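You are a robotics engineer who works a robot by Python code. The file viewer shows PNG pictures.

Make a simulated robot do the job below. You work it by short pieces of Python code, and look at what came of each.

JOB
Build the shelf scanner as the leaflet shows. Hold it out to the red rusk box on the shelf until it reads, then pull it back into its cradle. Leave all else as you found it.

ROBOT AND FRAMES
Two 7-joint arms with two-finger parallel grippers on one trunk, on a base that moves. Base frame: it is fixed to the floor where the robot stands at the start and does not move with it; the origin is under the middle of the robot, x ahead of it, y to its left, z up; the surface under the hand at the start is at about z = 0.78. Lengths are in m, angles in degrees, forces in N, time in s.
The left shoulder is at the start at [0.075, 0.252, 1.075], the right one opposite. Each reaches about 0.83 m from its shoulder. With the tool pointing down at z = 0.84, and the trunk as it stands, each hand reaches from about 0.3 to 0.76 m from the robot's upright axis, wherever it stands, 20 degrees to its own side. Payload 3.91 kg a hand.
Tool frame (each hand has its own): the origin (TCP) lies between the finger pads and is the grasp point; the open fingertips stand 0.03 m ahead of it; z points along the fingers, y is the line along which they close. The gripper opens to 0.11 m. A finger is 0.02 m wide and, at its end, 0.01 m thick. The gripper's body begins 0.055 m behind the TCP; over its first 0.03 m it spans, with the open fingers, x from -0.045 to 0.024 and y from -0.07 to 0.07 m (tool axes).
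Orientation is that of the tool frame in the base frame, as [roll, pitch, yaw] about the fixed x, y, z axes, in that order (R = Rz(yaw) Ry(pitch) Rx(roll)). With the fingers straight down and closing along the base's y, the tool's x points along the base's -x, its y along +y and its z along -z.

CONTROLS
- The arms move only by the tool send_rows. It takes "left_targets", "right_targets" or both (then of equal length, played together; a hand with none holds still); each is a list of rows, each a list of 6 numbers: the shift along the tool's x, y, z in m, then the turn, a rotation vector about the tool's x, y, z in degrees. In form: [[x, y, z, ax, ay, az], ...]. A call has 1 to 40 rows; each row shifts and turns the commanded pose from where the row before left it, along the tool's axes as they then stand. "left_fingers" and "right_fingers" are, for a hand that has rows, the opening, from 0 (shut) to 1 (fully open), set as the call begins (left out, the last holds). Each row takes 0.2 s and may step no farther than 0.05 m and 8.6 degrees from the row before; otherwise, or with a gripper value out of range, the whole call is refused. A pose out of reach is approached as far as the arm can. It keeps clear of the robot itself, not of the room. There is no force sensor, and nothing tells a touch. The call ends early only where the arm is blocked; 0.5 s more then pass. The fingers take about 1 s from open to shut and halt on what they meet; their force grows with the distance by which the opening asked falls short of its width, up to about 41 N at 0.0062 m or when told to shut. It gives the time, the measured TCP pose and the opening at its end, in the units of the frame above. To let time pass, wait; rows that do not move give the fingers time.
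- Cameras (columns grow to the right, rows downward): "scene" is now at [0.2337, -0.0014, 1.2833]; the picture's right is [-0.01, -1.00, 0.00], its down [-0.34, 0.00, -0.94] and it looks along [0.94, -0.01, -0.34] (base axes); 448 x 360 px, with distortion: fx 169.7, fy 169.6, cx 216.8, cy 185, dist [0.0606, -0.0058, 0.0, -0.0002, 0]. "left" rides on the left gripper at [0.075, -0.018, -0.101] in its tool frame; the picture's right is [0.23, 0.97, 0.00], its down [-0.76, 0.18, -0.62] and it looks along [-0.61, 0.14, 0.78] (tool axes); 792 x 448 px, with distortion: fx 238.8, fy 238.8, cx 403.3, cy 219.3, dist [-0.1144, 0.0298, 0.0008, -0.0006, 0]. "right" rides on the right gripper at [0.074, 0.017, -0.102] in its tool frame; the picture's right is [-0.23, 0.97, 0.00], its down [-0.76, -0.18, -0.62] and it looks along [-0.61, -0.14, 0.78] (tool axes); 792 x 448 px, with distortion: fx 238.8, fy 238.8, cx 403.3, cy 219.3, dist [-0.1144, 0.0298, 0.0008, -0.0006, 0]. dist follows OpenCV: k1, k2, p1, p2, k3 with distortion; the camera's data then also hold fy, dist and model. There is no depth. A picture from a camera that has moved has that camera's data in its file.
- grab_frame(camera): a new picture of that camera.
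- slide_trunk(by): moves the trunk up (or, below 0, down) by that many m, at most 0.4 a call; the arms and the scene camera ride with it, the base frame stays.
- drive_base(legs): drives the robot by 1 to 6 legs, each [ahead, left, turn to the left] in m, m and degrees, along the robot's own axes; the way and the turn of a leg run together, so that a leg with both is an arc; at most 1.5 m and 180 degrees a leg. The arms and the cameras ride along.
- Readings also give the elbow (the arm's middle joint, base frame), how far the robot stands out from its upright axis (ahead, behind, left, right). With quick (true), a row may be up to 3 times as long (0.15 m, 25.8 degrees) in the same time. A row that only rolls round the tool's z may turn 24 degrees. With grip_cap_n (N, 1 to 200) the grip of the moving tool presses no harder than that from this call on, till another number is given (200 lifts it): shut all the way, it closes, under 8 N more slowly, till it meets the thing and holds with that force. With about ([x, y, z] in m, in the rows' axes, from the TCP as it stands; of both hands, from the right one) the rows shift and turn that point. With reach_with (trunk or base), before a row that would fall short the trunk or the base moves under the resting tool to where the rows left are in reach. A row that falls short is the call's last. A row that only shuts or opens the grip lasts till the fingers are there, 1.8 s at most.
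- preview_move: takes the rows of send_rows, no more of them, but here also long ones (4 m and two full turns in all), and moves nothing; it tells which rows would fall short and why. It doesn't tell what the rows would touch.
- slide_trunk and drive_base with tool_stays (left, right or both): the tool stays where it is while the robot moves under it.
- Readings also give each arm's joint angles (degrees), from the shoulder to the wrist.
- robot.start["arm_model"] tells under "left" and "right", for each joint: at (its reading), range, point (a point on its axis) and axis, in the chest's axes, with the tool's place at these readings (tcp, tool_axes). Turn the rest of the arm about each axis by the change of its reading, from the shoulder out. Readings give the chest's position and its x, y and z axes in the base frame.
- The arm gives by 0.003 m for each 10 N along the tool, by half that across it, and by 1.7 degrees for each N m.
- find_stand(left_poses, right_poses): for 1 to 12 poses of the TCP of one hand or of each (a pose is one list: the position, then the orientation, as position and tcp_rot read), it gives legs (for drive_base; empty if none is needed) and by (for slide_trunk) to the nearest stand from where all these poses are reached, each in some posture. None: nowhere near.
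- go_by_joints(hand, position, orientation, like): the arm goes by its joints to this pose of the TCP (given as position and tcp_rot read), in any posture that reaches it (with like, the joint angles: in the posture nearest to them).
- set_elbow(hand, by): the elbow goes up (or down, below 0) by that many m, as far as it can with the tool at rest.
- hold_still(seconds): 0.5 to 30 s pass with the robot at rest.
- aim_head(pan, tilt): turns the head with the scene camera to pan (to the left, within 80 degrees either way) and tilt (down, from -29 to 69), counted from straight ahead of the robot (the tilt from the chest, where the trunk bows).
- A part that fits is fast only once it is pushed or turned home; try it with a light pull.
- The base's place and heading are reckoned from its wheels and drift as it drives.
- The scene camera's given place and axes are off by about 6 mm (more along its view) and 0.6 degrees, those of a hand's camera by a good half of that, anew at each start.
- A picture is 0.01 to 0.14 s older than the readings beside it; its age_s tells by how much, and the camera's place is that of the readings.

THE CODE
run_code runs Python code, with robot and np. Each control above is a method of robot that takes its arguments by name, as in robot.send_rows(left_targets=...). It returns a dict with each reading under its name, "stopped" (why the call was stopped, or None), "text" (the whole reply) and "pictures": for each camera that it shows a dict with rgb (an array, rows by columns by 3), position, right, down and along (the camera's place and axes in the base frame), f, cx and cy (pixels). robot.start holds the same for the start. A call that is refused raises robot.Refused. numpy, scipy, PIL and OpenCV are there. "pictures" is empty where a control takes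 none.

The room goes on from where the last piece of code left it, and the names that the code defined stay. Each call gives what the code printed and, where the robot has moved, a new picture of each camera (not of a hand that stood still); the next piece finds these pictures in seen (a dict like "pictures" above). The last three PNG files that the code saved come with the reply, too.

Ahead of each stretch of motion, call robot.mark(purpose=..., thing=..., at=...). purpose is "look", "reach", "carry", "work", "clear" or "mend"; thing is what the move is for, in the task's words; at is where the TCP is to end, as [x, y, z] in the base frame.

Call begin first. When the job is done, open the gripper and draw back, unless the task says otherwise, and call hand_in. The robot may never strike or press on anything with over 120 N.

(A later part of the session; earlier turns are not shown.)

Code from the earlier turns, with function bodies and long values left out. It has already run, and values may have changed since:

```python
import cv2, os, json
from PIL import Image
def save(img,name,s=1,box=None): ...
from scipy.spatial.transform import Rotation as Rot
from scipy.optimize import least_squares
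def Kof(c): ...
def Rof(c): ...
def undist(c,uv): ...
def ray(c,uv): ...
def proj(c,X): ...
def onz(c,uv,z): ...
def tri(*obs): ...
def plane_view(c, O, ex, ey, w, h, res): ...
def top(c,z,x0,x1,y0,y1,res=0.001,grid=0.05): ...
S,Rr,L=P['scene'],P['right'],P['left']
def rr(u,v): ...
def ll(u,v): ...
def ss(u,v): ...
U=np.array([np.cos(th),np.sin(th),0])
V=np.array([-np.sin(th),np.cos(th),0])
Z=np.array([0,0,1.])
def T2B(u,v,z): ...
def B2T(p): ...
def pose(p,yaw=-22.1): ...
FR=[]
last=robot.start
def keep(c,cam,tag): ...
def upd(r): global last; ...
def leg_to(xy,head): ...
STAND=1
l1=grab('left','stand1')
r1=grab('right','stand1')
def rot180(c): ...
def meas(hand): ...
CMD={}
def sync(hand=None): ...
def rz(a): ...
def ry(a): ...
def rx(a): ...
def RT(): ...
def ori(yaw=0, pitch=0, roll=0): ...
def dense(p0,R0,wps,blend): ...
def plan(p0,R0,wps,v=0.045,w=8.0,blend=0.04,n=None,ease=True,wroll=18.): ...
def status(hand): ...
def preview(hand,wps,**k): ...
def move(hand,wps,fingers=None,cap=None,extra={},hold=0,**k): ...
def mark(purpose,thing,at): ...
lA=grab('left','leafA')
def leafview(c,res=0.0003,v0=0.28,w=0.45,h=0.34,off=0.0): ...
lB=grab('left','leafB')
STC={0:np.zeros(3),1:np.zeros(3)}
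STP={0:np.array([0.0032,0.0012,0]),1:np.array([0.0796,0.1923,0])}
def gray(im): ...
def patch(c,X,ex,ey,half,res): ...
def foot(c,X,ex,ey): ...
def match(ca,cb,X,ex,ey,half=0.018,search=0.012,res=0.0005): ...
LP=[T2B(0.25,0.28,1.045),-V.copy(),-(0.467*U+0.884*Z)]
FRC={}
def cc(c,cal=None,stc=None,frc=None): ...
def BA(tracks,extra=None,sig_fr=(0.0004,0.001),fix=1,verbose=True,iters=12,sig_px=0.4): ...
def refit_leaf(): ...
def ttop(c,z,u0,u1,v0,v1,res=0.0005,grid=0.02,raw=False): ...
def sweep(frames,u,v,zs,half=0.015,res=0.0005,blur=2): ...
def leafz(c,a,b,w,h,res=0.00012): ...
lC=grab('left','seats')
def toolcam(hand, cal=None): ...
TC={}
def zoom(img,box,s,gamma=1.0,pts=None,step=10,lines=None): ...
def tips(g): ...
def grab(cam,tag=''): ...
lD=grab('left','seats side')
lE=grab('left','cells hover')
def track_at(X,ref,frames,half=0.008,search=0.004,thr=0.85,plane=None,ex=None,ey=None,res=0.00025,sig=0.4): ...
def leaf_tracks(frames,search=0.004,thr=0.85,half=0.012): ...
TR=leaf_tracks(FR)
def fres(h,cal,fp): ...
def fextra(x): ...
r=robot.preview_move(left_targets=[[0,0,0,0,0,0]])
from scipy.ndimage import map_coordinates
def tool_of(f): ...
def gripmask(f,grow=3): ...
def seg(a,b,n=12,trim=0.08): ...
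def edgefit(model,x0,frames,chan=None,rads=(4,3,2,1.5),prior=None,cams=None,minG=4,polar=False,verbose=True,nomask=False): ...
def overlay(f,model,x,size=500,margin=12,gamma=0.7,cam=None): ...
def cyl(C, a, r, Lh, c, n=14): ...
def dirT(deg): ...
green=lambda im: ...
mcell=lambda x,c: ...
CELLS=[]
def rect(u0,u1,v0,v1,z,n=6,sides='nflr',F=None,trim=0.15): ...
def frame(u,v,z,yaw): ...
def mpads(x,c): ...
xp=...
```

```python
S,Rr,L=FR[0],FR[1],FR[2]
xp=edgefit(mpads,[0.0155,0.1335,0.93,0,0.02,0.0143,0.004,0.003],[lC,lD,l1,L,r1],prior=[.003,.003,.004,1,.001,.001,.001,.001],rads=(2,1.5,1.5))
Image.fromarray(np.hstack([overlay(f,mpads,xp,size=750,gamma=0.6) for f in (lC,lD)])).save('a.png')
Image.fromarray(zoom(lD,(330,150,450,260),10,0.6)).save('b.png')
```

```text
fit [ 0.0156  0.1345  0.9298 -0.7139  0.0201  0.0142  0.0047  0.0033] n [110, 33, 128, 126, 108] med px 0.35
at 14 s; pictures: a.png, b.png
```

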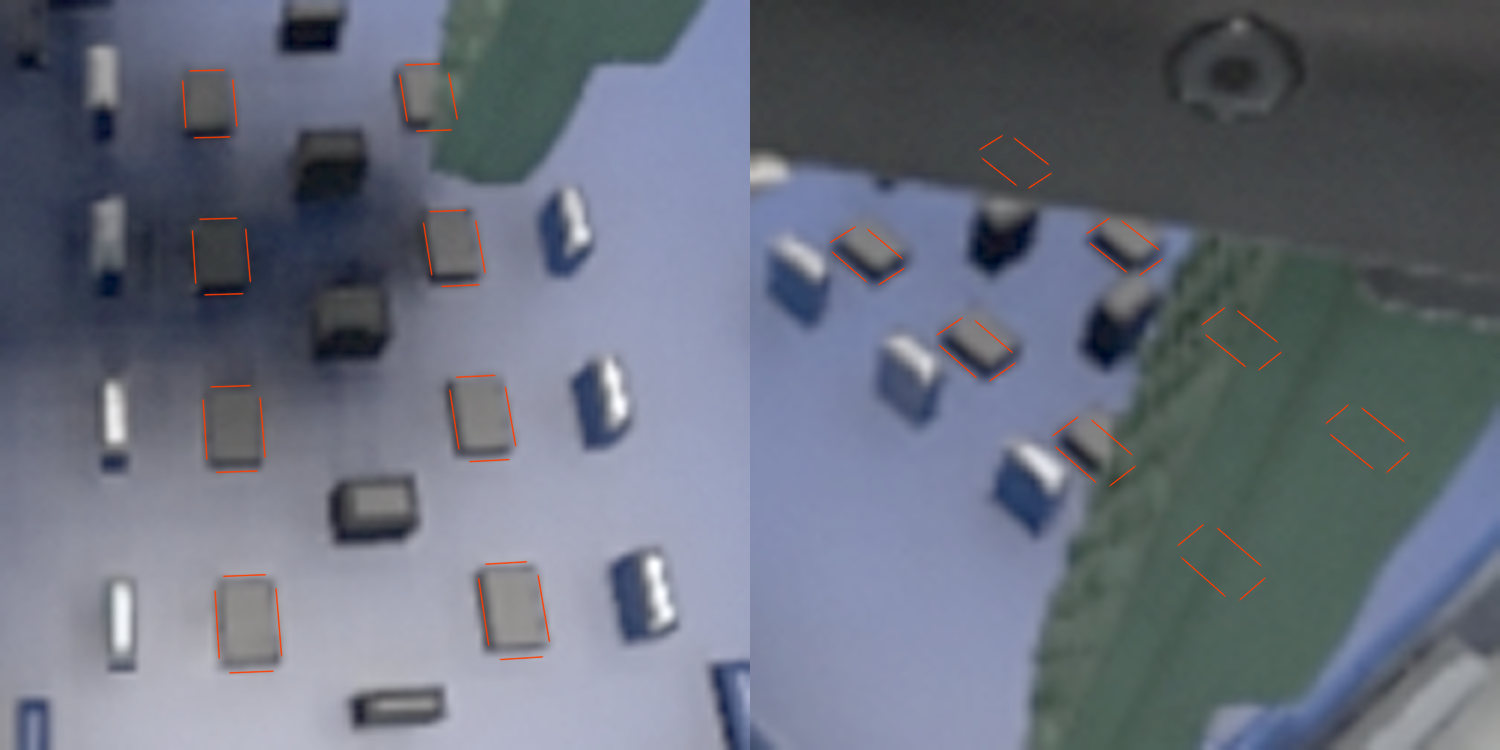

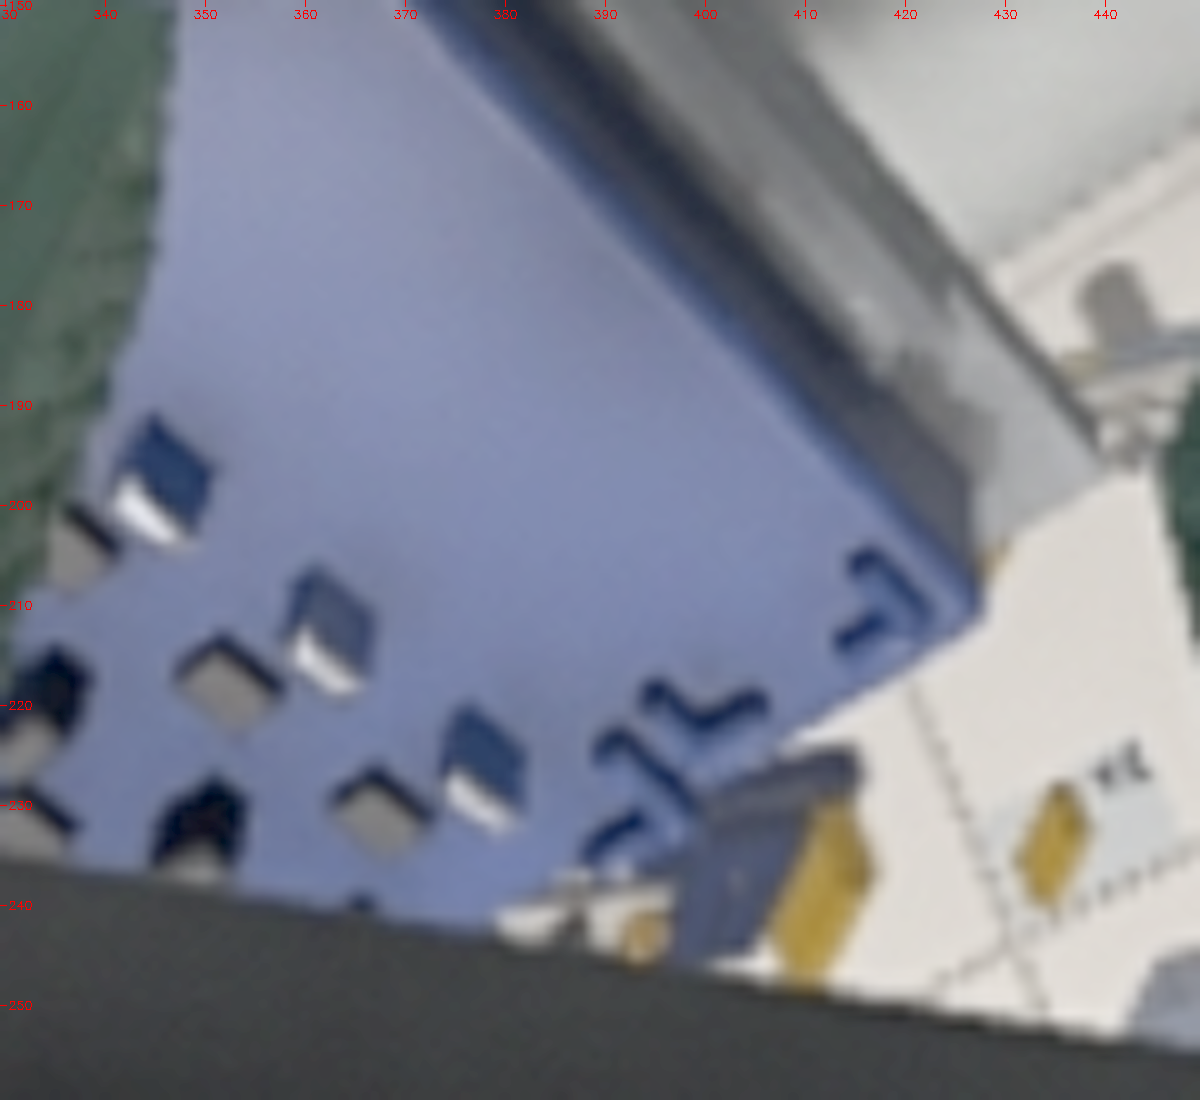

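```python
Image.fromarray(zoom(lC,(285,30,425,185),8,0.6)).save('a.png')
```

```text
at 14 s; pictures: a.png
```

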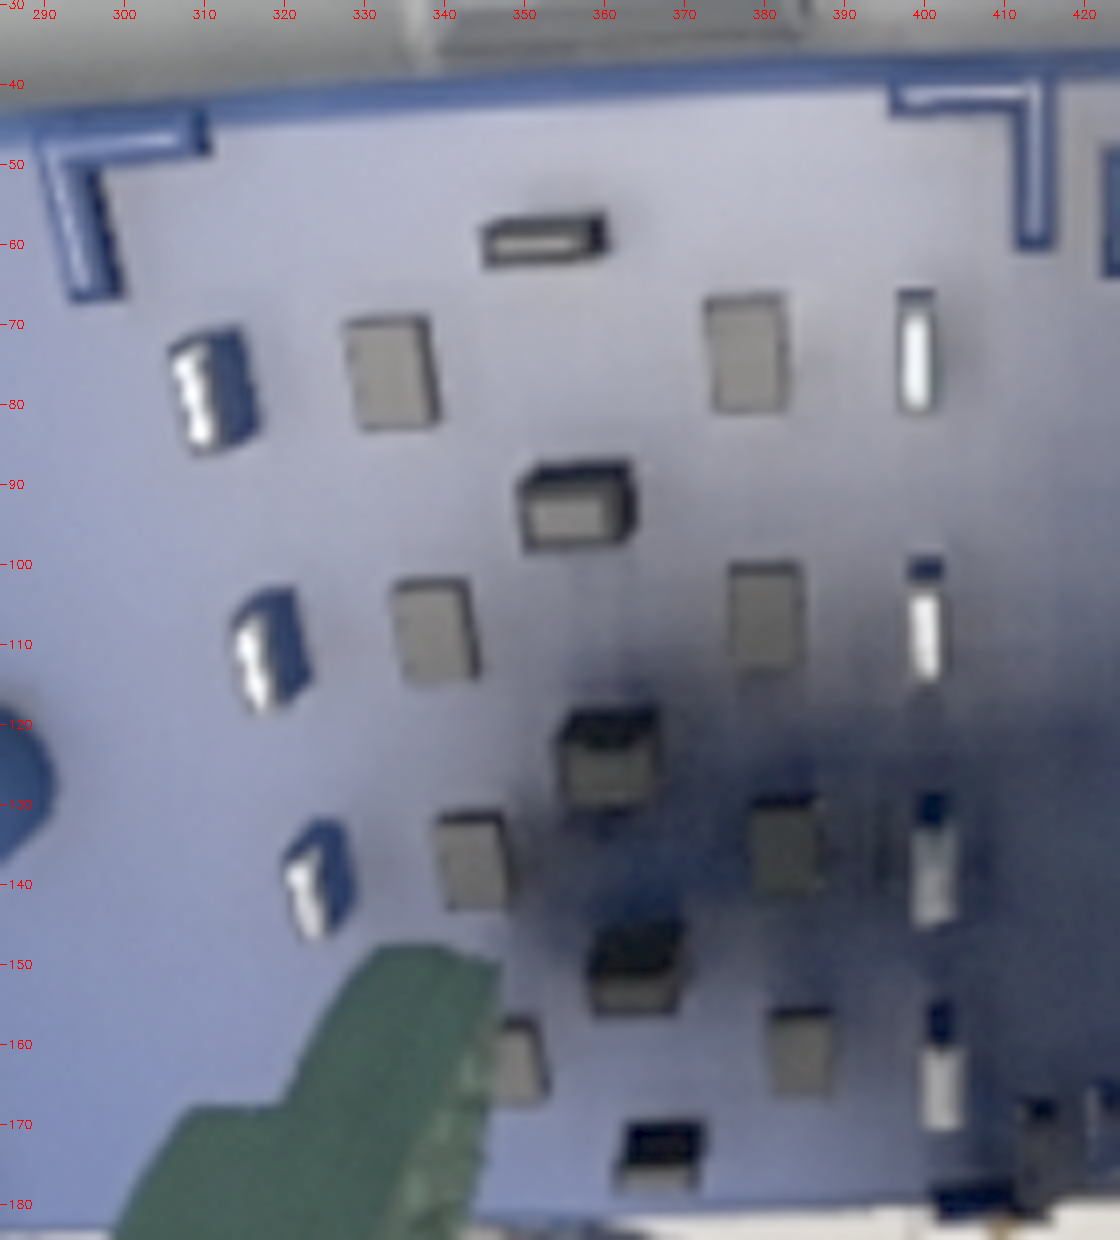

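```python
def zp(x0,y0,s): return lambda x,y:(x0+(x+.5)/s-.5,y0+(y+.5)/s-.5)
a=zp(285,30,8);b=zp(330,150,10)
cC,cD=cc(lC),cc(lD)
def triT(*o):
    X,e=tri(*o); return np.round(B2T(X),4),e
print('contact2 top',triT((cC,a(927,637)),(cD,b(152,512))))
print('contact3 top',triT((cC,a(934,876)),(cD,b(327,660))))
print('contact4 top',triT((cC,a(942,1088)),(cD,b(482,797))))
print('contact2 foot',triT((cC,a(944,556)),(cD,b(155,413))))
print('contact3 foot',triT((cC,a(949,792)),(cD,b(316,565))))
print('contact4 foot',triT((cC,a(955,1001)),(cD,b(471,705))))
print('pad3',triT((cC,a(784,852)),(cD,b(228,692))))
print('pad4',triT((cC,a(801,1058)),(cD,b(378,822))))
for z in (0.930,0.931,0.932):
    print(z,[np.round(B2T(onz(cC,a(*q),z)),4)[:2].tolist() for q in [(747,355),(391,376),(765,622),(434,636),(784,852),(473,867),(801,1058)]])
```

```text
contact2 top (array([0.0053, 0.1625, 0.9395]), [0.4, 0.3])
contact3 top (array([0.0256, 0.1622, 0.9387]), [0.1, 0.1])
contact4 top (array([0.0455, 0.1621, 0.9389]), [0.2, 0.2])
contact2 foot (array([0.0015, 0.164 , 0.9302]), [0.2, 0.1])
contact3 foot (array([0.0211, 0.1637, 0.9307]), [0.1, 0.1])
contact4 foot (array([0.0411, 0.1636, 0.9307]), [0.3, 0.3])
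pad3 (array([0.0251, 0.149 , 0.9332]), [0.0, 0.0])
pad4 (array([0.0447, 0.149 , 0.9337]), [0.0, 0.0])
0.93 [[-0.0144, 0.1491], [-0.0145, 0.1208], [0.0061, 0.1488], [0.0058, 0.1206], [0.0262, 0.1487], [0.0262, 0.1204], [0.0464, 0.1486]]
0.931 [[-0.0145, 0.1492], [-0.0146, 0.121], [0.0059, 0.1489], [0.0056, 0.1208], [0.0258, 0.1488], [0.0258, 0.1206], [0.0459, 0.1487]]
0.932 [[-0.0146, 0.1493], [-0.0147, 0.1213], [0.0057, 0.149], [0.0053, 0.1211], [0.0255, 0.1489], [0.0255, 0.1209], [0.0455, 0.1488]]
at 14 s; pictures: none, as the robot has not moved
```

```python
def meas(hand):
    p=np.array(last[hand+'_position']);R=Rot.from_euler('xyz',last[hand+'_tcp_rot'],degrees=True).as_matrix()
    s=STC[STAND];Q=rz(np.degrees(s[2]));o=STP[STAND]
    return o+Q@(p-o)+[s[0],s[1],0],Q@R
def errT(hand,p,R):
    pc,Rc=CMD[hand]; return np.round(RT().T@(p-pc)*1000,1),np.round(RT().T@np.degrees(Rot.from_matrix(R@Rc.T).as_rotvec()),2)
def look(hand,tag='',re=True):
    f=grab(hand,tag); p,R=tool_of(f); print('  pic',f['id'],tag,B2T(p),'vs cmd',*errT(hand,p,R))
    if re: CMD[hand]=(p,R)
    return f
def grip(hand,w,cap=None):
    a={hand+'_targets':[[0.]*6],hand+'_fingers':float(np.clip(w/0.11,0,1))}
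    if cap is not None: a['grip_cap_n']=cap
    r=upd(robot.send_rows(**a)); status(hand); return r
CMD['left']=tool_of(lE)
c=CELLS[0]; pg=T2B(c[0],c[1],0.7993+0.0305); Rg=ori(-90+c[3])
r=move('left',[(pg,Rg)],v=0.025)
f=look('left','cell1 at',re=False)
Image.fromarray(overlay(f,mcell,c,size=700,margin=40)).save('a.png')
```

```text
left T [-0.0516  0.2807  0.8316] err mm [-0.4 -0.   1.8] deg [ 0.01 -0.3   0.07] grip 0.0659 q [120.3, 65.3, -99.2, 130.2, 82.6, -82.3, -23.6] elbow [-0.21  0.55  1.06] t 14.8
  pic 12 cell1 at [-0.0522  0.2796  0.8305] vs cmd [-1.1 -1.1  0.7] [-0.01 -0.28 -0.07]
at 15 s; pictures: scene, left, a.png
```

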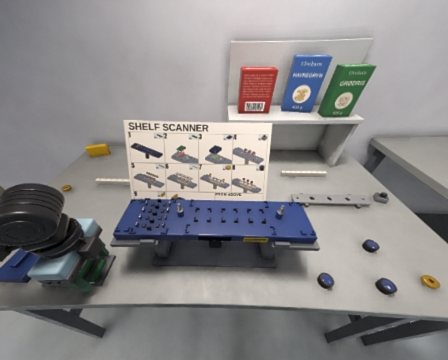

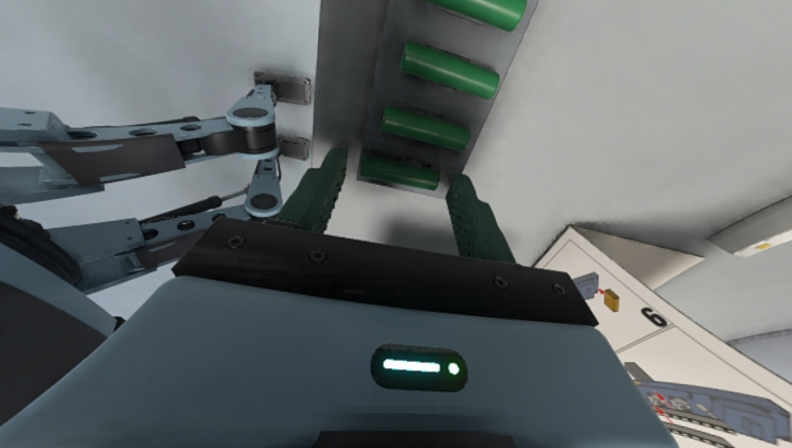

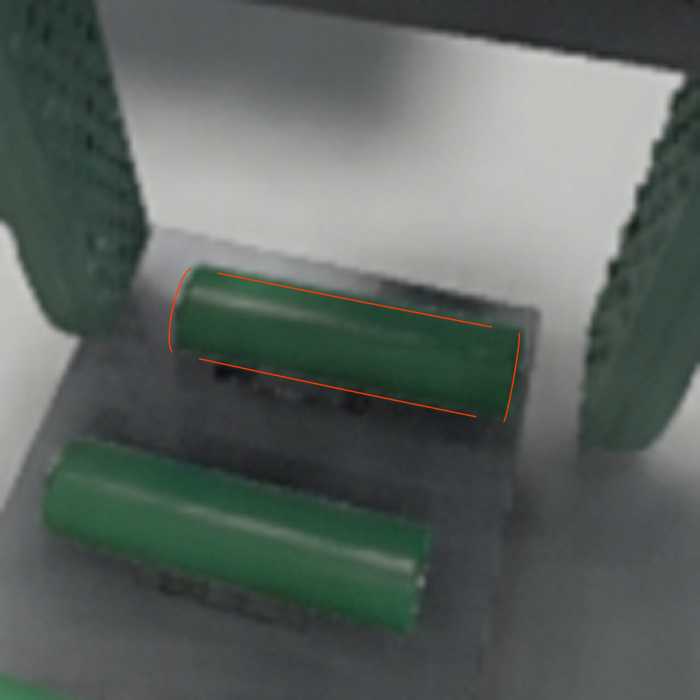

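```python
r=grip('left',0,cap=25)
g=look('left','cell1 gripped',re=False)
Image.fromarray(overlay(g,mcell,c,size=700,margin=40)).save('a.png')
SY=-0.35
SEATS=[(0.045,0.135),(0.0251,0.1351),(0.0052,0.1352),(-0.0148,0.1353)]
if 0.044<last['left_grip_width']<0.054:
    s=SEATS[0]; ph=T2B(s[0],s[1],0.9708+0.016)
    mark('carry','first battery cell',T2B(s[0],s[1],0.9708))
    r=move('left',[(T2B(c[0],c[1]+0.005,0.87),Rg,0.02),(T2B(-0.035,0.275,1.0),ori(-62)),(T2B(s[0]-0.005,s[1]+0.01,1.01),ori(SY),0.015),(ph,ori(SY))])
    h1=look('left','cell1 hover',re=False)
    Image.fromarray(zoom(h1,(300,90,500,240),7,0.6)[::-1,::-1]).save('b.png')
```

```text
left T [-0.0516  0.2806  0.8316] err mm [-0.4 -0.1  1.8] deg [ 0.01 -0.3   0.07] grip 0.0491 q [120.3, 65.3, -99.2, 130.2, 82.6, -82.3, -23.6] elbow [-0.21  0.55  1.06] t 15.8
  pic 13 cell1 gripped [-0.0523  0.2796  0.8305] vs cmd [-1.1 -1.1  0.7] [-0.03 -0.28 -0.08]
left T [0.043  0.1357 0.9896] err mm [-2.   0.7  2.8] deg [-0.1   0.    0.15] grip 0.0491 q [137.3, 33.3, -92.8, 103.5, 104.3, -92.6, 69.7] elbow [-0.09  0.41  1.15] t 19.1
  pic 14 cell1 hover [0.0426 0.1362 0.9878] vs cmd [-2.4  1.2  1. ] [-0.13 -0.18  0.12]
at 19 s; pictures: scene, left, a.png, b.png
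```

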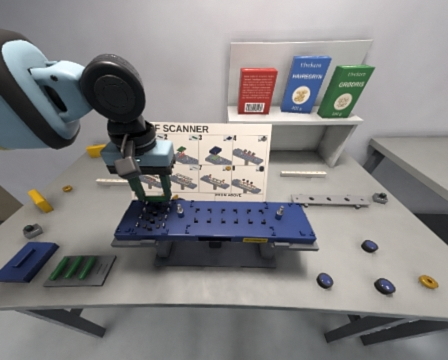

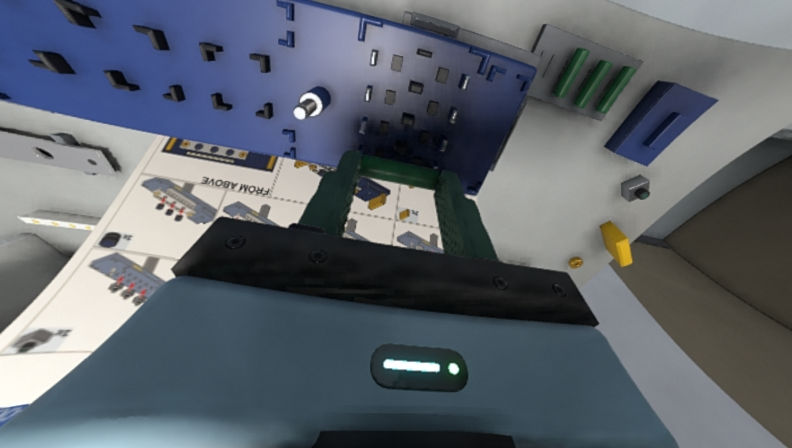

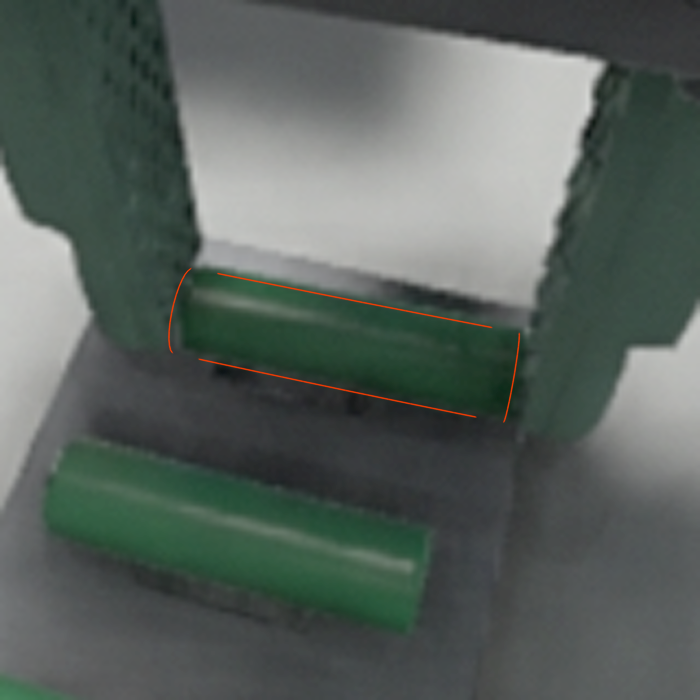

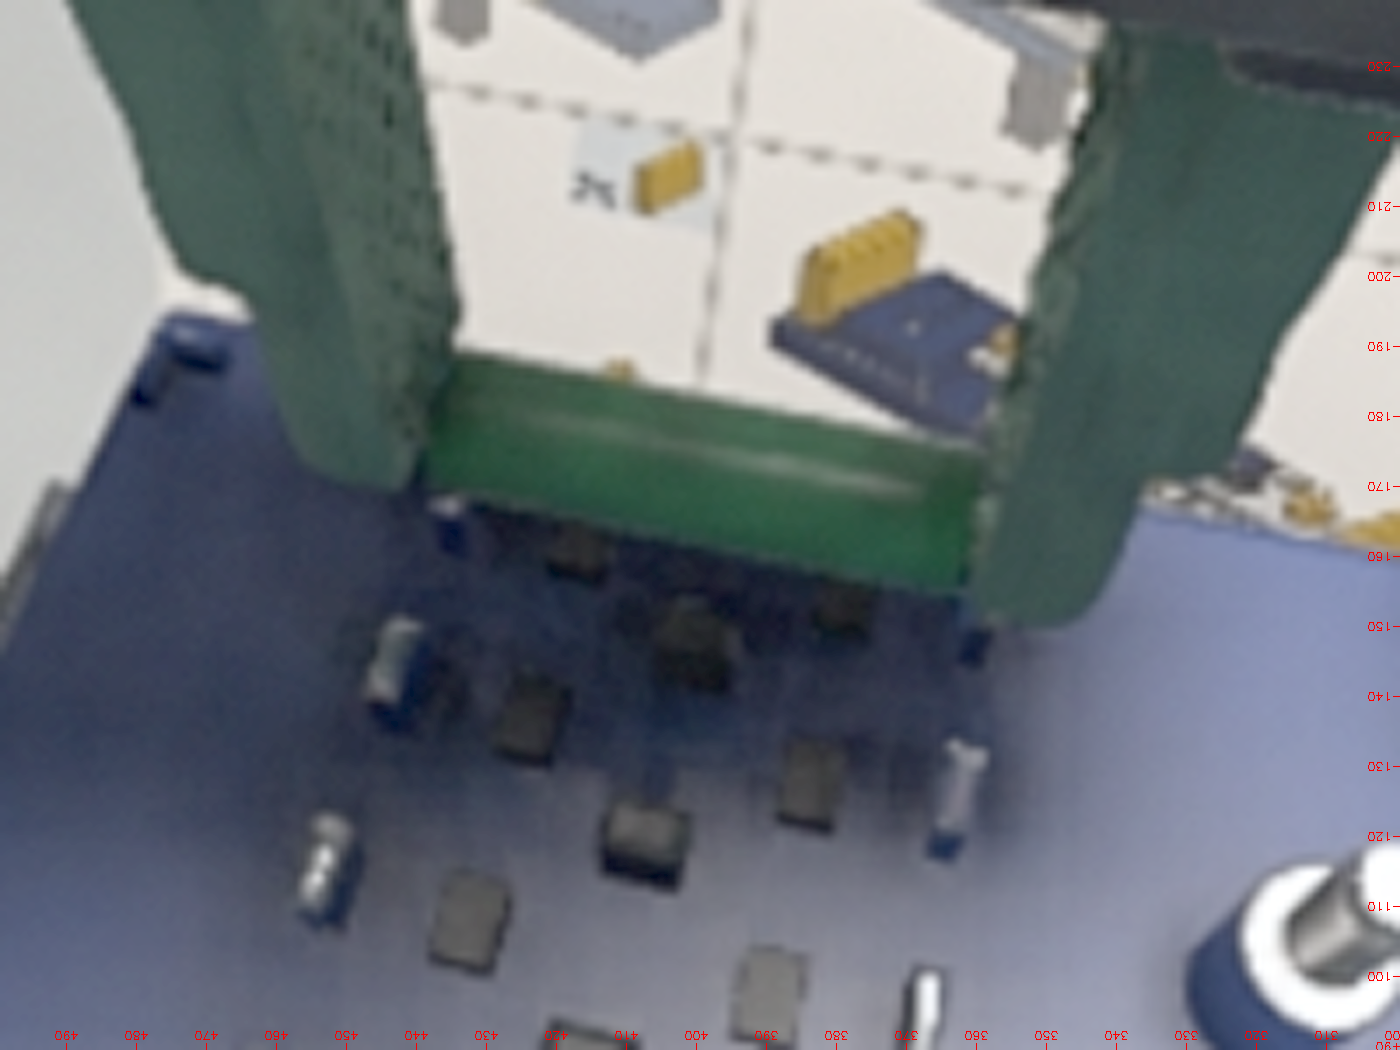

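```python
# landmarks: (X, ex, ey, half, ref frame)
LM=[]
for u in (-0.0148,0.0052,0.0251):
    for v in (0.1494,0.1211): LM.append((T2B(u,v,0.9325),-V,-U,0.007,lC,'pad'))
for u,v in [(-0.024,0.199),(-0.024,0.18),(-0.029,0.169),(-0.03,0.101),(-0.014,0.056),(-0.029,0.056),(0.044,0.056)]: LM.append((T2B(u,v,0.9325),-V,-U,0.007,lC,'guide'))
for u,v in [(-0.001,0.039),(0.03,0.039),(-0.001,0.009),(0.03,0.009)]: LM.append((T2B(u,v,0.934),-V,-U,0.009,lC,'clip'))
def locate(f,lms,leaf=True,thr=0.8,search=0.004,sig=(0.001,0.0022),verbose=True,passes=2):
    ms=gripmask(f,2); H,W=ms.shape
    for ps in range(passes):
        c=cc(f); Xs=[];uvs=[];sg=[]
        def free(X,ex,ey,h):
            q=proj(c,np.array([X+a*h*ex+b*h*ey for a in(-1,0,1) for b in(-1,0,1)]))
            if not np.isfinite(q).all() or q.min()<0 or q[:,0].max()>W-1 or q[:,1].max()>H-1: return False
            return not ms[q[:,1].astype(int),q[:,0].astype(int)].any()
        for X,ex,ey,half,ref,kind in lms:
            if ref is f or not free(X,ex,ey,half*0.8): continue
            uv,sc=match(cc(ref),c,X,ex,ey,half=half,search=search if ps==0 else 0.002,res=0.00025)
            if sc>thr: Xs.append(X);uvs.append(uv);sg.append(0.4)
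        n1=len(Xs)
        if leaf:
            for t in TR:
                ref=lB if lB['id'] in t['obs'] else lA
                if not free(t['X'],LP[1],LP[2],0.012): continue
                uv,sc=match(cc(ref),c,t['X'],LP[1],LP[2],half=0.012,search=search+0.002 if ps==0 else 0.003)
                if sc>0.88: Xs.append(t['X']);uvs.append(uv);sg.append(0.4)
        if len(Xs)<2: print('  locate: too few',len(Xs)); return
        Xs=np.array(Xs);uvs=np.array(uvs);sg=np.array(sg)
        sp=np.r_[[sig[0]]*3,[sig[1]]*3]
        so=least_squares(lambda x: np.r_[((proj(cc(f,frc=x),Xs)-uvs)/sg[:,None]).ravel(),x/sp],FRC.get(f['id'],np.zeros(6)),loss='soft_l1',x_scale=sp)
        FRC[f['id']]=so.x
    e=np.linalg.norm(proj(cc(f),Xs)-uvs,axis=1)
    if verbose: print('  locate',f['id'],'n',n1,len(Xs)-n1,'med',np.round([np.median(e[:n1]) if n1 else 0,np.median(e[n1:]) if len(e)>n1 else 0],2),'corr mm',np.round(RT().T@so.x[:3]*1e3,1),'deg',np.round(RT().T@np.degrees(so.x[3:]),2),'tool',B2T(tool_of(f)[0]) if f['cam']!='scene' else '')
locate(h1,LM)
# the cell in the tool frame
tc=toolcam('left')
def mcell_t(x,c): return cyl(np.array([x[0],x[1],x[2]]),np.array([np.sin(np.radians(x[3])),np.cos(np.radians(x[3])),0]),0.0066,0.019,c)[:2]
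xc=edgefit(mcell_t,[0,0,0.032,0],[h1],cams=[tc],prior=[.002,.0001,.0008,1],nomask=True,rads=(3,2))
print(B2T(tool_of(h1)[0]+tool_of(h1)[1]@xc[:3]))
def mseats(x,c):
    o=[]
    for u,v in SEATS:
        for s in(1,-1):
            o+=rect(u-.004,u+.004,v+s*.0142-.003,v+s*.0142+.003,0.9333,3,trim=0)+rect(u-.004,u+.004,v+s*.0272-.00125,v+s*.0272+.00125,0.939,3,trim=0)
    return o
Image.fromarray(np.hstack([overlay(h1,mseats,None,size=750,gamma=0.55),overlay(h1,mcell_t,xc,size=750,cam=tc,gamma=0.55,margin=30)])).save('a.png')
```

```text
locate 14 n 10 31 med [0.19 0.12] corr mm [0.9 0.3 0.1] deg [ 0.01  0.01 -0.09] tool [0.0435 0.1364 0.9879]
fit [ 0.0029 -0.      0.0272  0.1356] n [27] med px 0.14
[0.0407 0.1363 0.9607]
at 19 s; pictures: a.png
```

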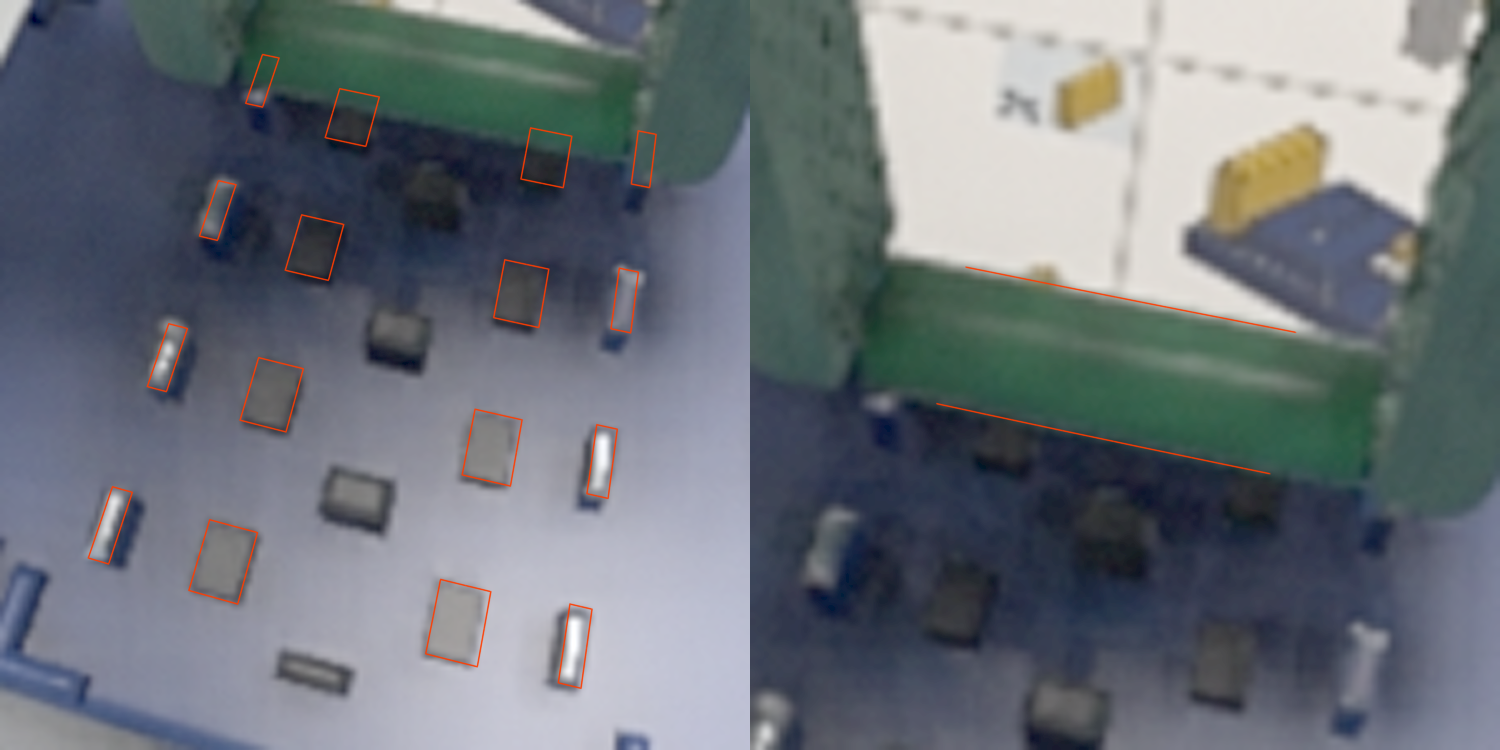

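```python
def mcell_t(x,c): return cyl(np.array([x[0],0,x[1]]),np.array([np.sin(np.radians(x[3])),np.cos(np.radians(x[3])),0]),x[2],0.019,c)[:2]
xc=edgefit(mcell_t,[0,0.0315,0.007,0],[h1],cams=[tc],prior=[.002,.00002,.0005,1],nomask=True,rads=(3,2))
CMD['left']=tool_of(h1)
s=SEATS[0]; Rs=ori(SY); off=Rs@[xc[0],0,0.0315]
pe=T2B(s[0],s[1],0.9403)-off
r=move('left',[(pe+Z*0.010,Rs,0.002),(pe-Z*0.0005,Rs)],v=0.006,hold=1)
f=look('left','cell1 down',re=False); locate(f,LM)
Image.fromarray(np.hstack([overlay(f,mseats,None,size=750,gamma=0.55),overlay(f,mcell_t,xc,size=750,cam=tc,gamma=0.55,margin=30)])).save('a.png')
```

```text
fit [0.0007 0.0315 0.0068 0.0513] n [27] med px 0.13
left T [0.0464 0.1349 0.9739] err mm [ 0.7 -0.1  2.6] deg [-0.1  -0.1   0.05] grip 0.0491 q [137.3, 33.2, -94.7, 103.7, 103.6, -90.7, 69.4] elbow [-0.09  0.41  1.15] t 20.2
  pic 15 cell1 down [0.0451 0.1347 0.9724] vs cmd [-0.6 -0.3  1.1] [-0.18 -0.26  0.07]
  locate 15 n 10 25 med [0.2  0.17] corr mm [-0.4  0.5  1.5] deg [ 0.09 -0.03  0.06] tool [0.0447 0.1354 0.9739]
at 20 s; pictures: scene, left, a.png
```

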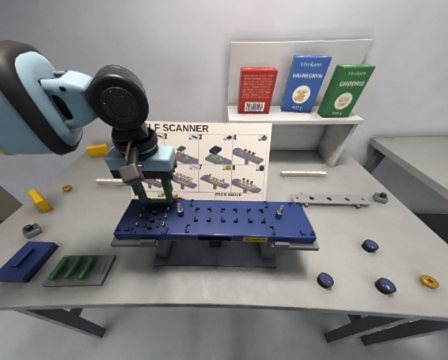

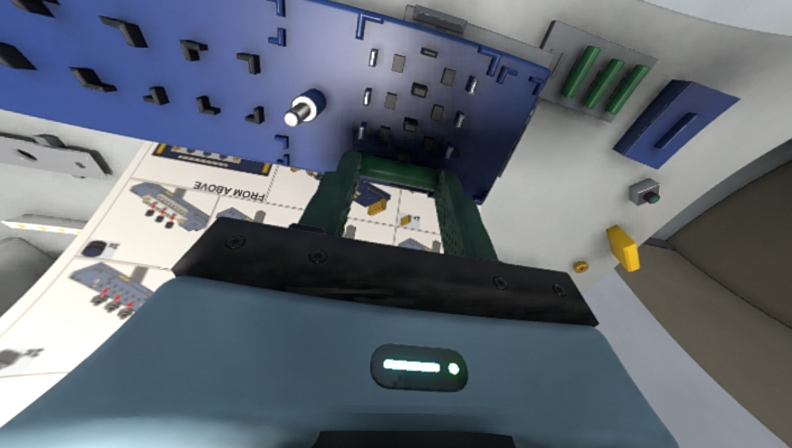

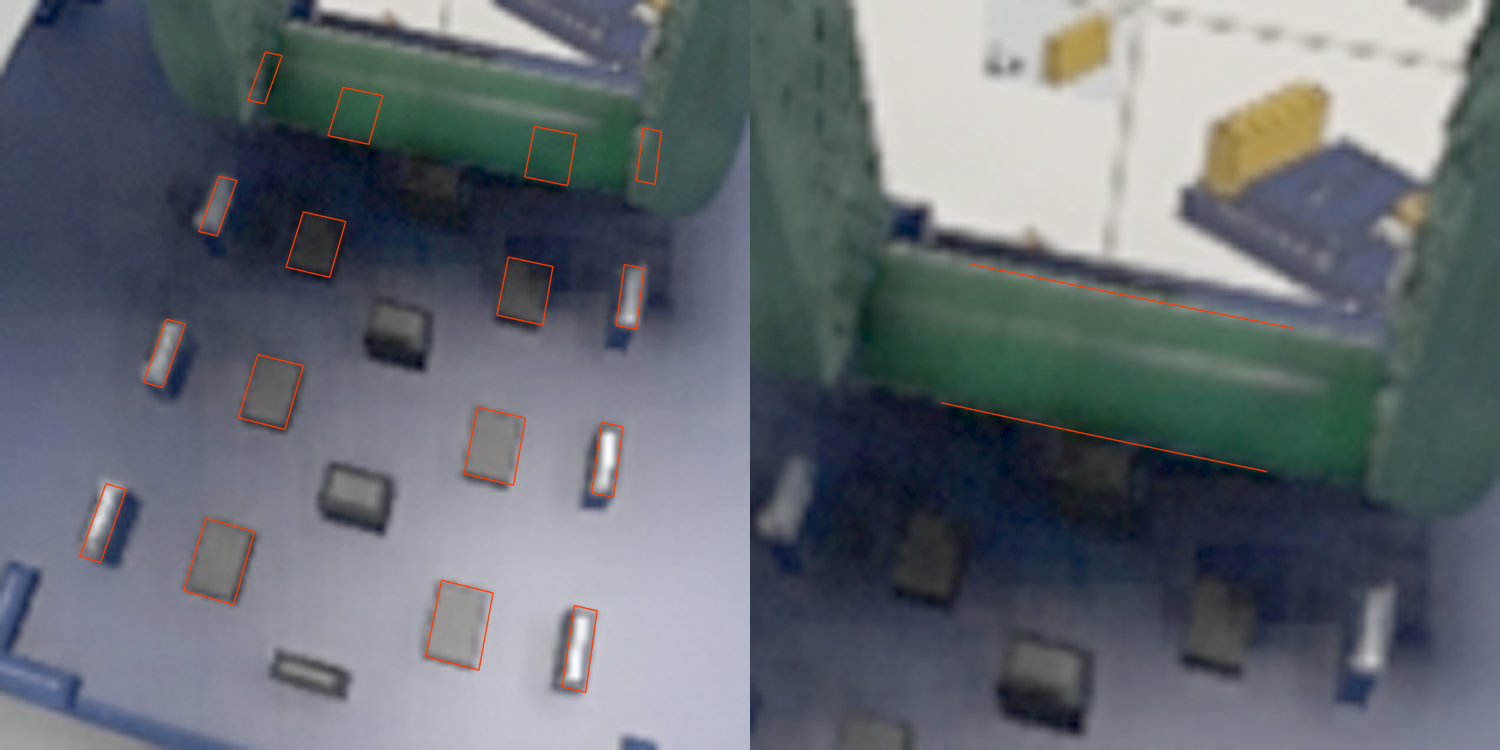

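```python
mark('work','push first battery cell home',pe)
r=move('left',[(CMD['left'][0]-Z*0.003,None)],v=0.003,hold=1)
f2=look('left','cell1 push',re=False); locate(f2,LM)
print(edgefit(mcell_t,xc,[f2],cams=[tc],prior=[.002,.00002,.0005,1],nomask=True,rads=(3,2)))
Image.fromarray(np.hstack([overlay(f2,mseats,None,size=750,gamma=0.55),overlay(f2,mcell_t,xc,size=750,cam=tc,gamma=0.55,margin=30)])).save('a.png')
```

```text
left T [0.0462 0.1348 0.9739] err mm [ 0.5 -0.2  5.6] deg [-0.2  -0.3   0.15] grip 0.0491 q [137.2, 33.3, -94.6, 103.9, 103.4, -90.5, 69.5] elbow [-0.09  0.41  1.15] t 20.7
  pic 16 cell1 push [0.0452 0.1336 0.9738] vs cmd [-0.5 -1.4  5.5] [-0.18 -0.44  0.1 ]
  locate 16 n 10 25 med [0.17 0.17] corr mm [-0.8  1.7  0.1] deg [-0.01 -0.04  0.03] tool [0.0445 0.1353 0.974 ]
fit [ 0.0004  0.0315  0.007  -0.4273] n [28] med px 0.16
[ 0.0004  0.0315  0.007  -0.4273]
at 21 s; pictures: scene, a.png
```

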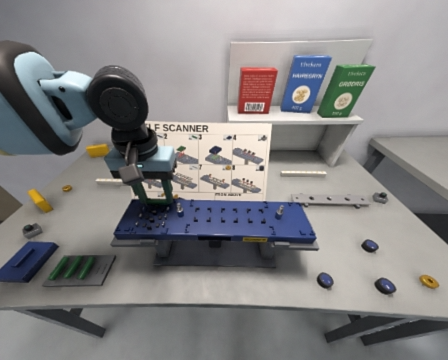

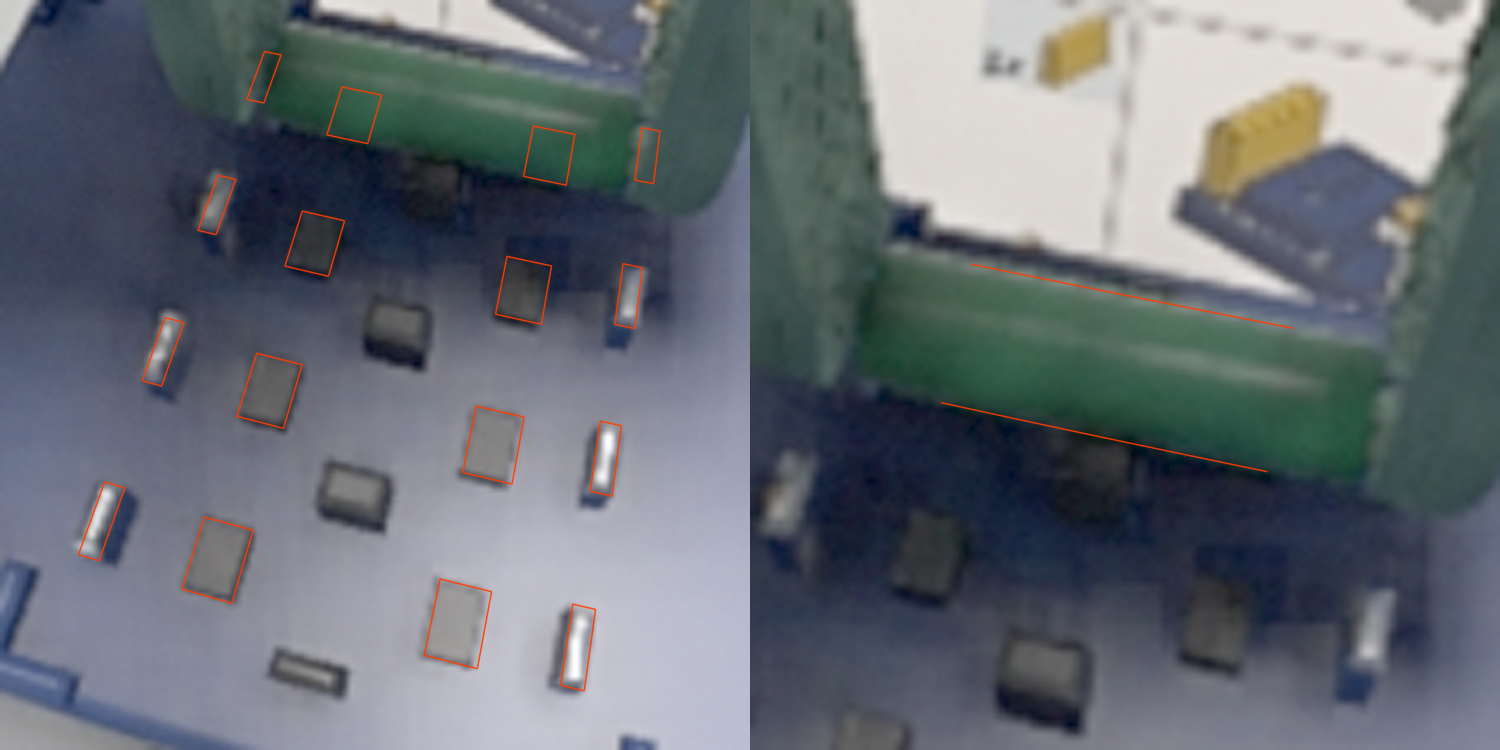

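```python
mark('work','light pull on first battery cell',pe+Z*0.012)
r=move('left',[(CMD['left'][0]+Z*0.0045,None)],fingers=0,cap=1.5,v=0.005,hold=1)
r=move('left',[(CMD['left'][0]+Z*0.011,None)],v=0.004)
f3=look('left','cell1 pull',re=False); locate(f3,LM)
mcellS=lambda x,c: cyl(T2B(*x[:3]),dirT(90+x[3]),x[4],x[5],c)
Image.fromarray(np.hstack([overlay(f3,lambda x,c:mseats(x,c)+mcellS([0.045,0.135,0.9403,SY,0.007,0.025],c),None,size=750,gamma=0.55),overlay(f3,mcell_t,xc,size=750,cam=tc,gamma=0.55,margin=30)])).save('a.png')
```

```text
left T [0.0463 0.1349 0.9738] err mm [ 0.7 -0.   1. ] deg [-0.    0.    0.15] grip 0.0498 q [137.2, 33.2, -94.6, 103.6, 103.7, -90.8, 69.4] elbow [-0.09  0.41  1.15] t 21.5
left T [0.0448 0.1345 0.9851] err mm [-0.9 -0.5  1.3] deg [-0.    0.    0.15] grip 0.0338 q [137.9, 33.1, -93.7, 102.9, 104.6, -92.1, 69.1] elbow [-0.09  0.41  1.16] t 23.3
  pic 17 cell1 pull [0.0463 0.1349 0.9841] vs cmd [ 0.6 -0.1  0.3] [-0.07 -0.01  0.15]
  locate 17 n 10 29 med [0.32 0.16] corr mm [-1.5  0.1  1.5] deg [ 0.18 -0.06  0.19] tool [0.0448 0.1355 0.9857]
at 24 s; pictures: scene, left, a.png
```

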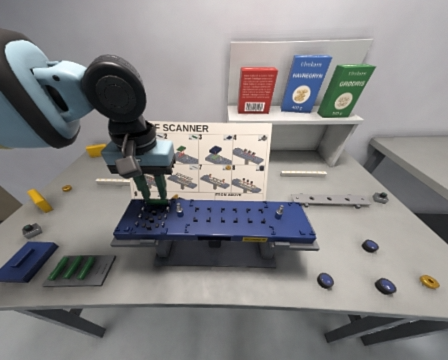

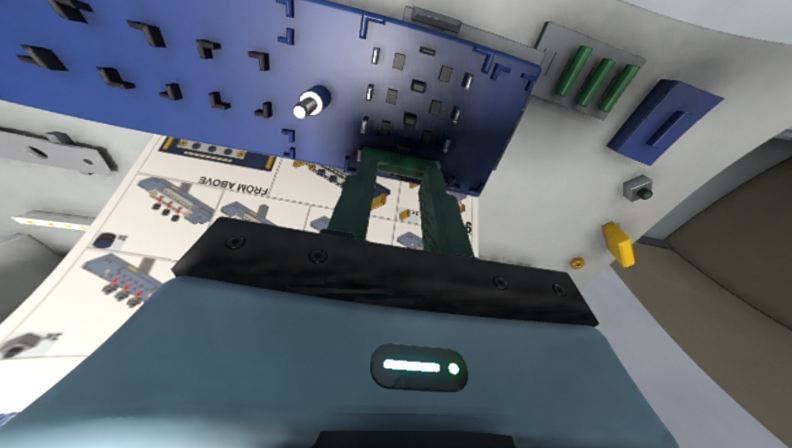

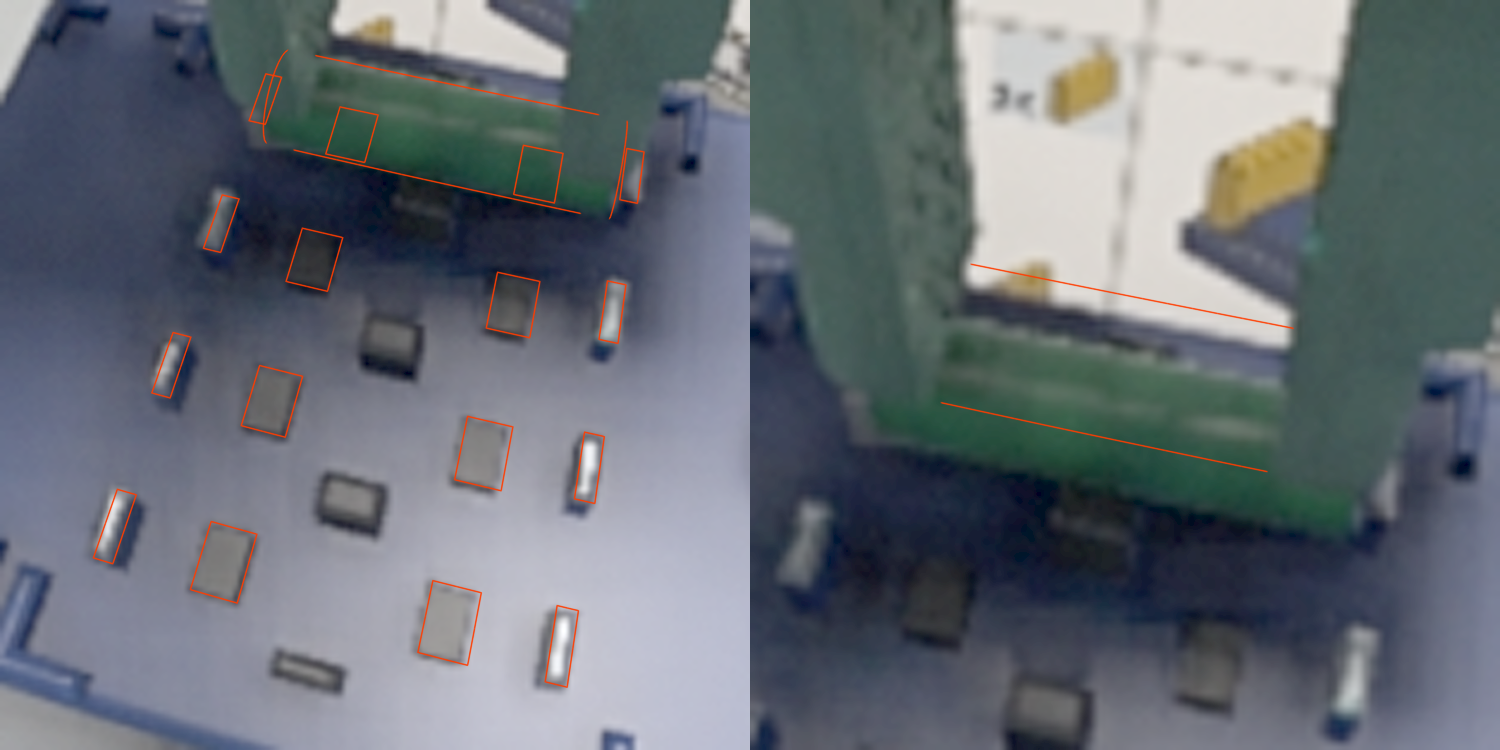

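```python
def avgpose(a,b,w=0.5):
    return a[0]*(1-w)+b[0]*w, a[1]@Rot.from_rotvec(w*Rot.from_matrix(a[1].T@b[1]).as_rotvec()).as_matrix()
def look(hand,tag='',re=True,lms=None,leaf=True):
    f=grab(hand,tag)
    # start from the mean of the picture's pose and the reading
    p,R=tool_of(f); pa,Ra=avgpose((p,R),f['tool']); t=toolcam(hand); c=cc(f)
    FRC[f['id']]=np.r_[pa+Ra@t['position']-c['position'],Rot.from_matrix(Ra@R.T).as_rotvec()]
    if lms is not None: locate(f,lms,leaf=leaf)
    p,R=tool_of(f); print('  pic',f['id'],tag,B2T(p),'vs cmd',*errT(hand,p,R))
    if re: CMD[hand]=(p,R)
    return f
def fetch_cell(k,seat):
    c=CELLS[k]; Rg=ori(-90+c[3]); p0=B2T(CMD['left'][0])
    mark('reach','battery cell %d'%(k+1),T2B(c[0],c[1],0.8305))
    move('left',[(T2B(p0[0]-0.003,p0[1]+0.008,1.008),ori(SY-3),0.012),(T2B(-0.035,max(0.285,c[1]-0.03),0.995),ori(-70)),(T2B(c[0],c[1],0.90),Rg,0.03),(T2B(c[0],c[1],0.85),Rg)],fingers=0.6,cap=25)
    f=look('left','cell hover')
    x=edgefit(mcell,[c[0],c[1],0.799,c[3],0.0068,0.0247],[f],chan=green,prior=[.003,.003,.00002,2,.0003,.0004])
    move('left',[(T2B(x[0],x[1],0.8303),ori(-90+x[3]))],v=0.02)
    grip('left',0,cap=25); assert 0.046<last['left_grip_width']<0.052
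    s=SEATS[seat]; p0=CMD['left'][0]
    mark('carry','battery cell %d'%(k+1),T2B(s[0],s[1],0.973))
    move('left',[(p0+Z*0.04,None,0.02),(T2B(-0.035,0.28,1.0),ori(-62)),(T2B(s[0]-0.002,s[1]+0.01,1.01),ori(SY),0.015),(T2B(s[0]+0.001,s[1]-0.001,0.988),ori(SY))])
    h=look('left','seat hover',lms=LM)
    xc=edgefit(mcell_t,[0,0.032,0.007,0],[h],cams=[tc],prior=[.002,.00002,.0003,1],nomask=True,rads=(3,2))
    Image.fromarray(np.hstack([overlay(f,mcell,x,size=500,margin=30),overlay(h,mseats,None,size=500,gamma=0.55),overlay(h,mcell_t,xc,size=500,cam=tc,gamma=0.55,margin=30)])).save('a.png')
    return xc
CMD['left']=tool_of(f3)
xc=fetch_cell(1,1)
```

```text
left T [-0.0424  0.3125  0.8471] err mm [ 1.4  0.4 -2.9] deg [ 0.1   0.1  -0.42] grip 0.0653 q [120.6, 69.5, -96.4, 127.7, 85.4, -84.6, -32.7] elbow [-0.23  0.56  1.07] t 27.8
  pic 18 cell hover [-0.0431  0.3127  0.8471] vs cmd [ 0.7  0.6 -2.9] [ 0.01  0.09 -0.44]
fit [-0.0437  0.3131  0.799  -0.5429  0.0065  0.0244] n [56] med px 0.13
left T [-0.0435  0.3136  0.8314] err mm [0.2 0.5 1.1] deg [ 0.1  -0.   -0.06] grip 0.0653 q [118.4, 69.2, -97.2, 127.1, 83.0, -82.7, -32.6] elbow [-0.23  0.55  1.06] t 28.3
left T [-0.0438  0.3134  0.8314] err mm [-0.2  0.3  1.1] deg [ 0.1  -0.   -0.06] grip 0.0492 q [118.4, 69.2, -97.2, 127.2, 82.9, -82.7, -32.5] elbow [-0.23  0.55  1.06] t 29.3
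left T [0.0295 0.1333 0.9894] err mm [ 3.4 -0.8  1.4] deg [ 0.   -0.    0.05] grip 0.0492 q [138.0, 33.9, -92.3, 106.4, 105.1, -92.8, 71.8] elbow [-0.09  0.42  1.16] t 32.7
  locate 19 n 9 19 med [0.3  0.17] corr mm [-1.1 -1.1  1.4] deg [ 0.08 -0.07  0.14] tool [0.0282 0.1335 0.9894]
  pic 19 seat hover [0.0282 0.1335 0.9894] vs cmd [ 2.1 -0.6  1.4] [ 0.1  -0.08  0.08]
fit [0.0001 0.032  0.0072 0.3572] n [26] med px 0.15
at 33 s; pictures: scene, left, a.png
```

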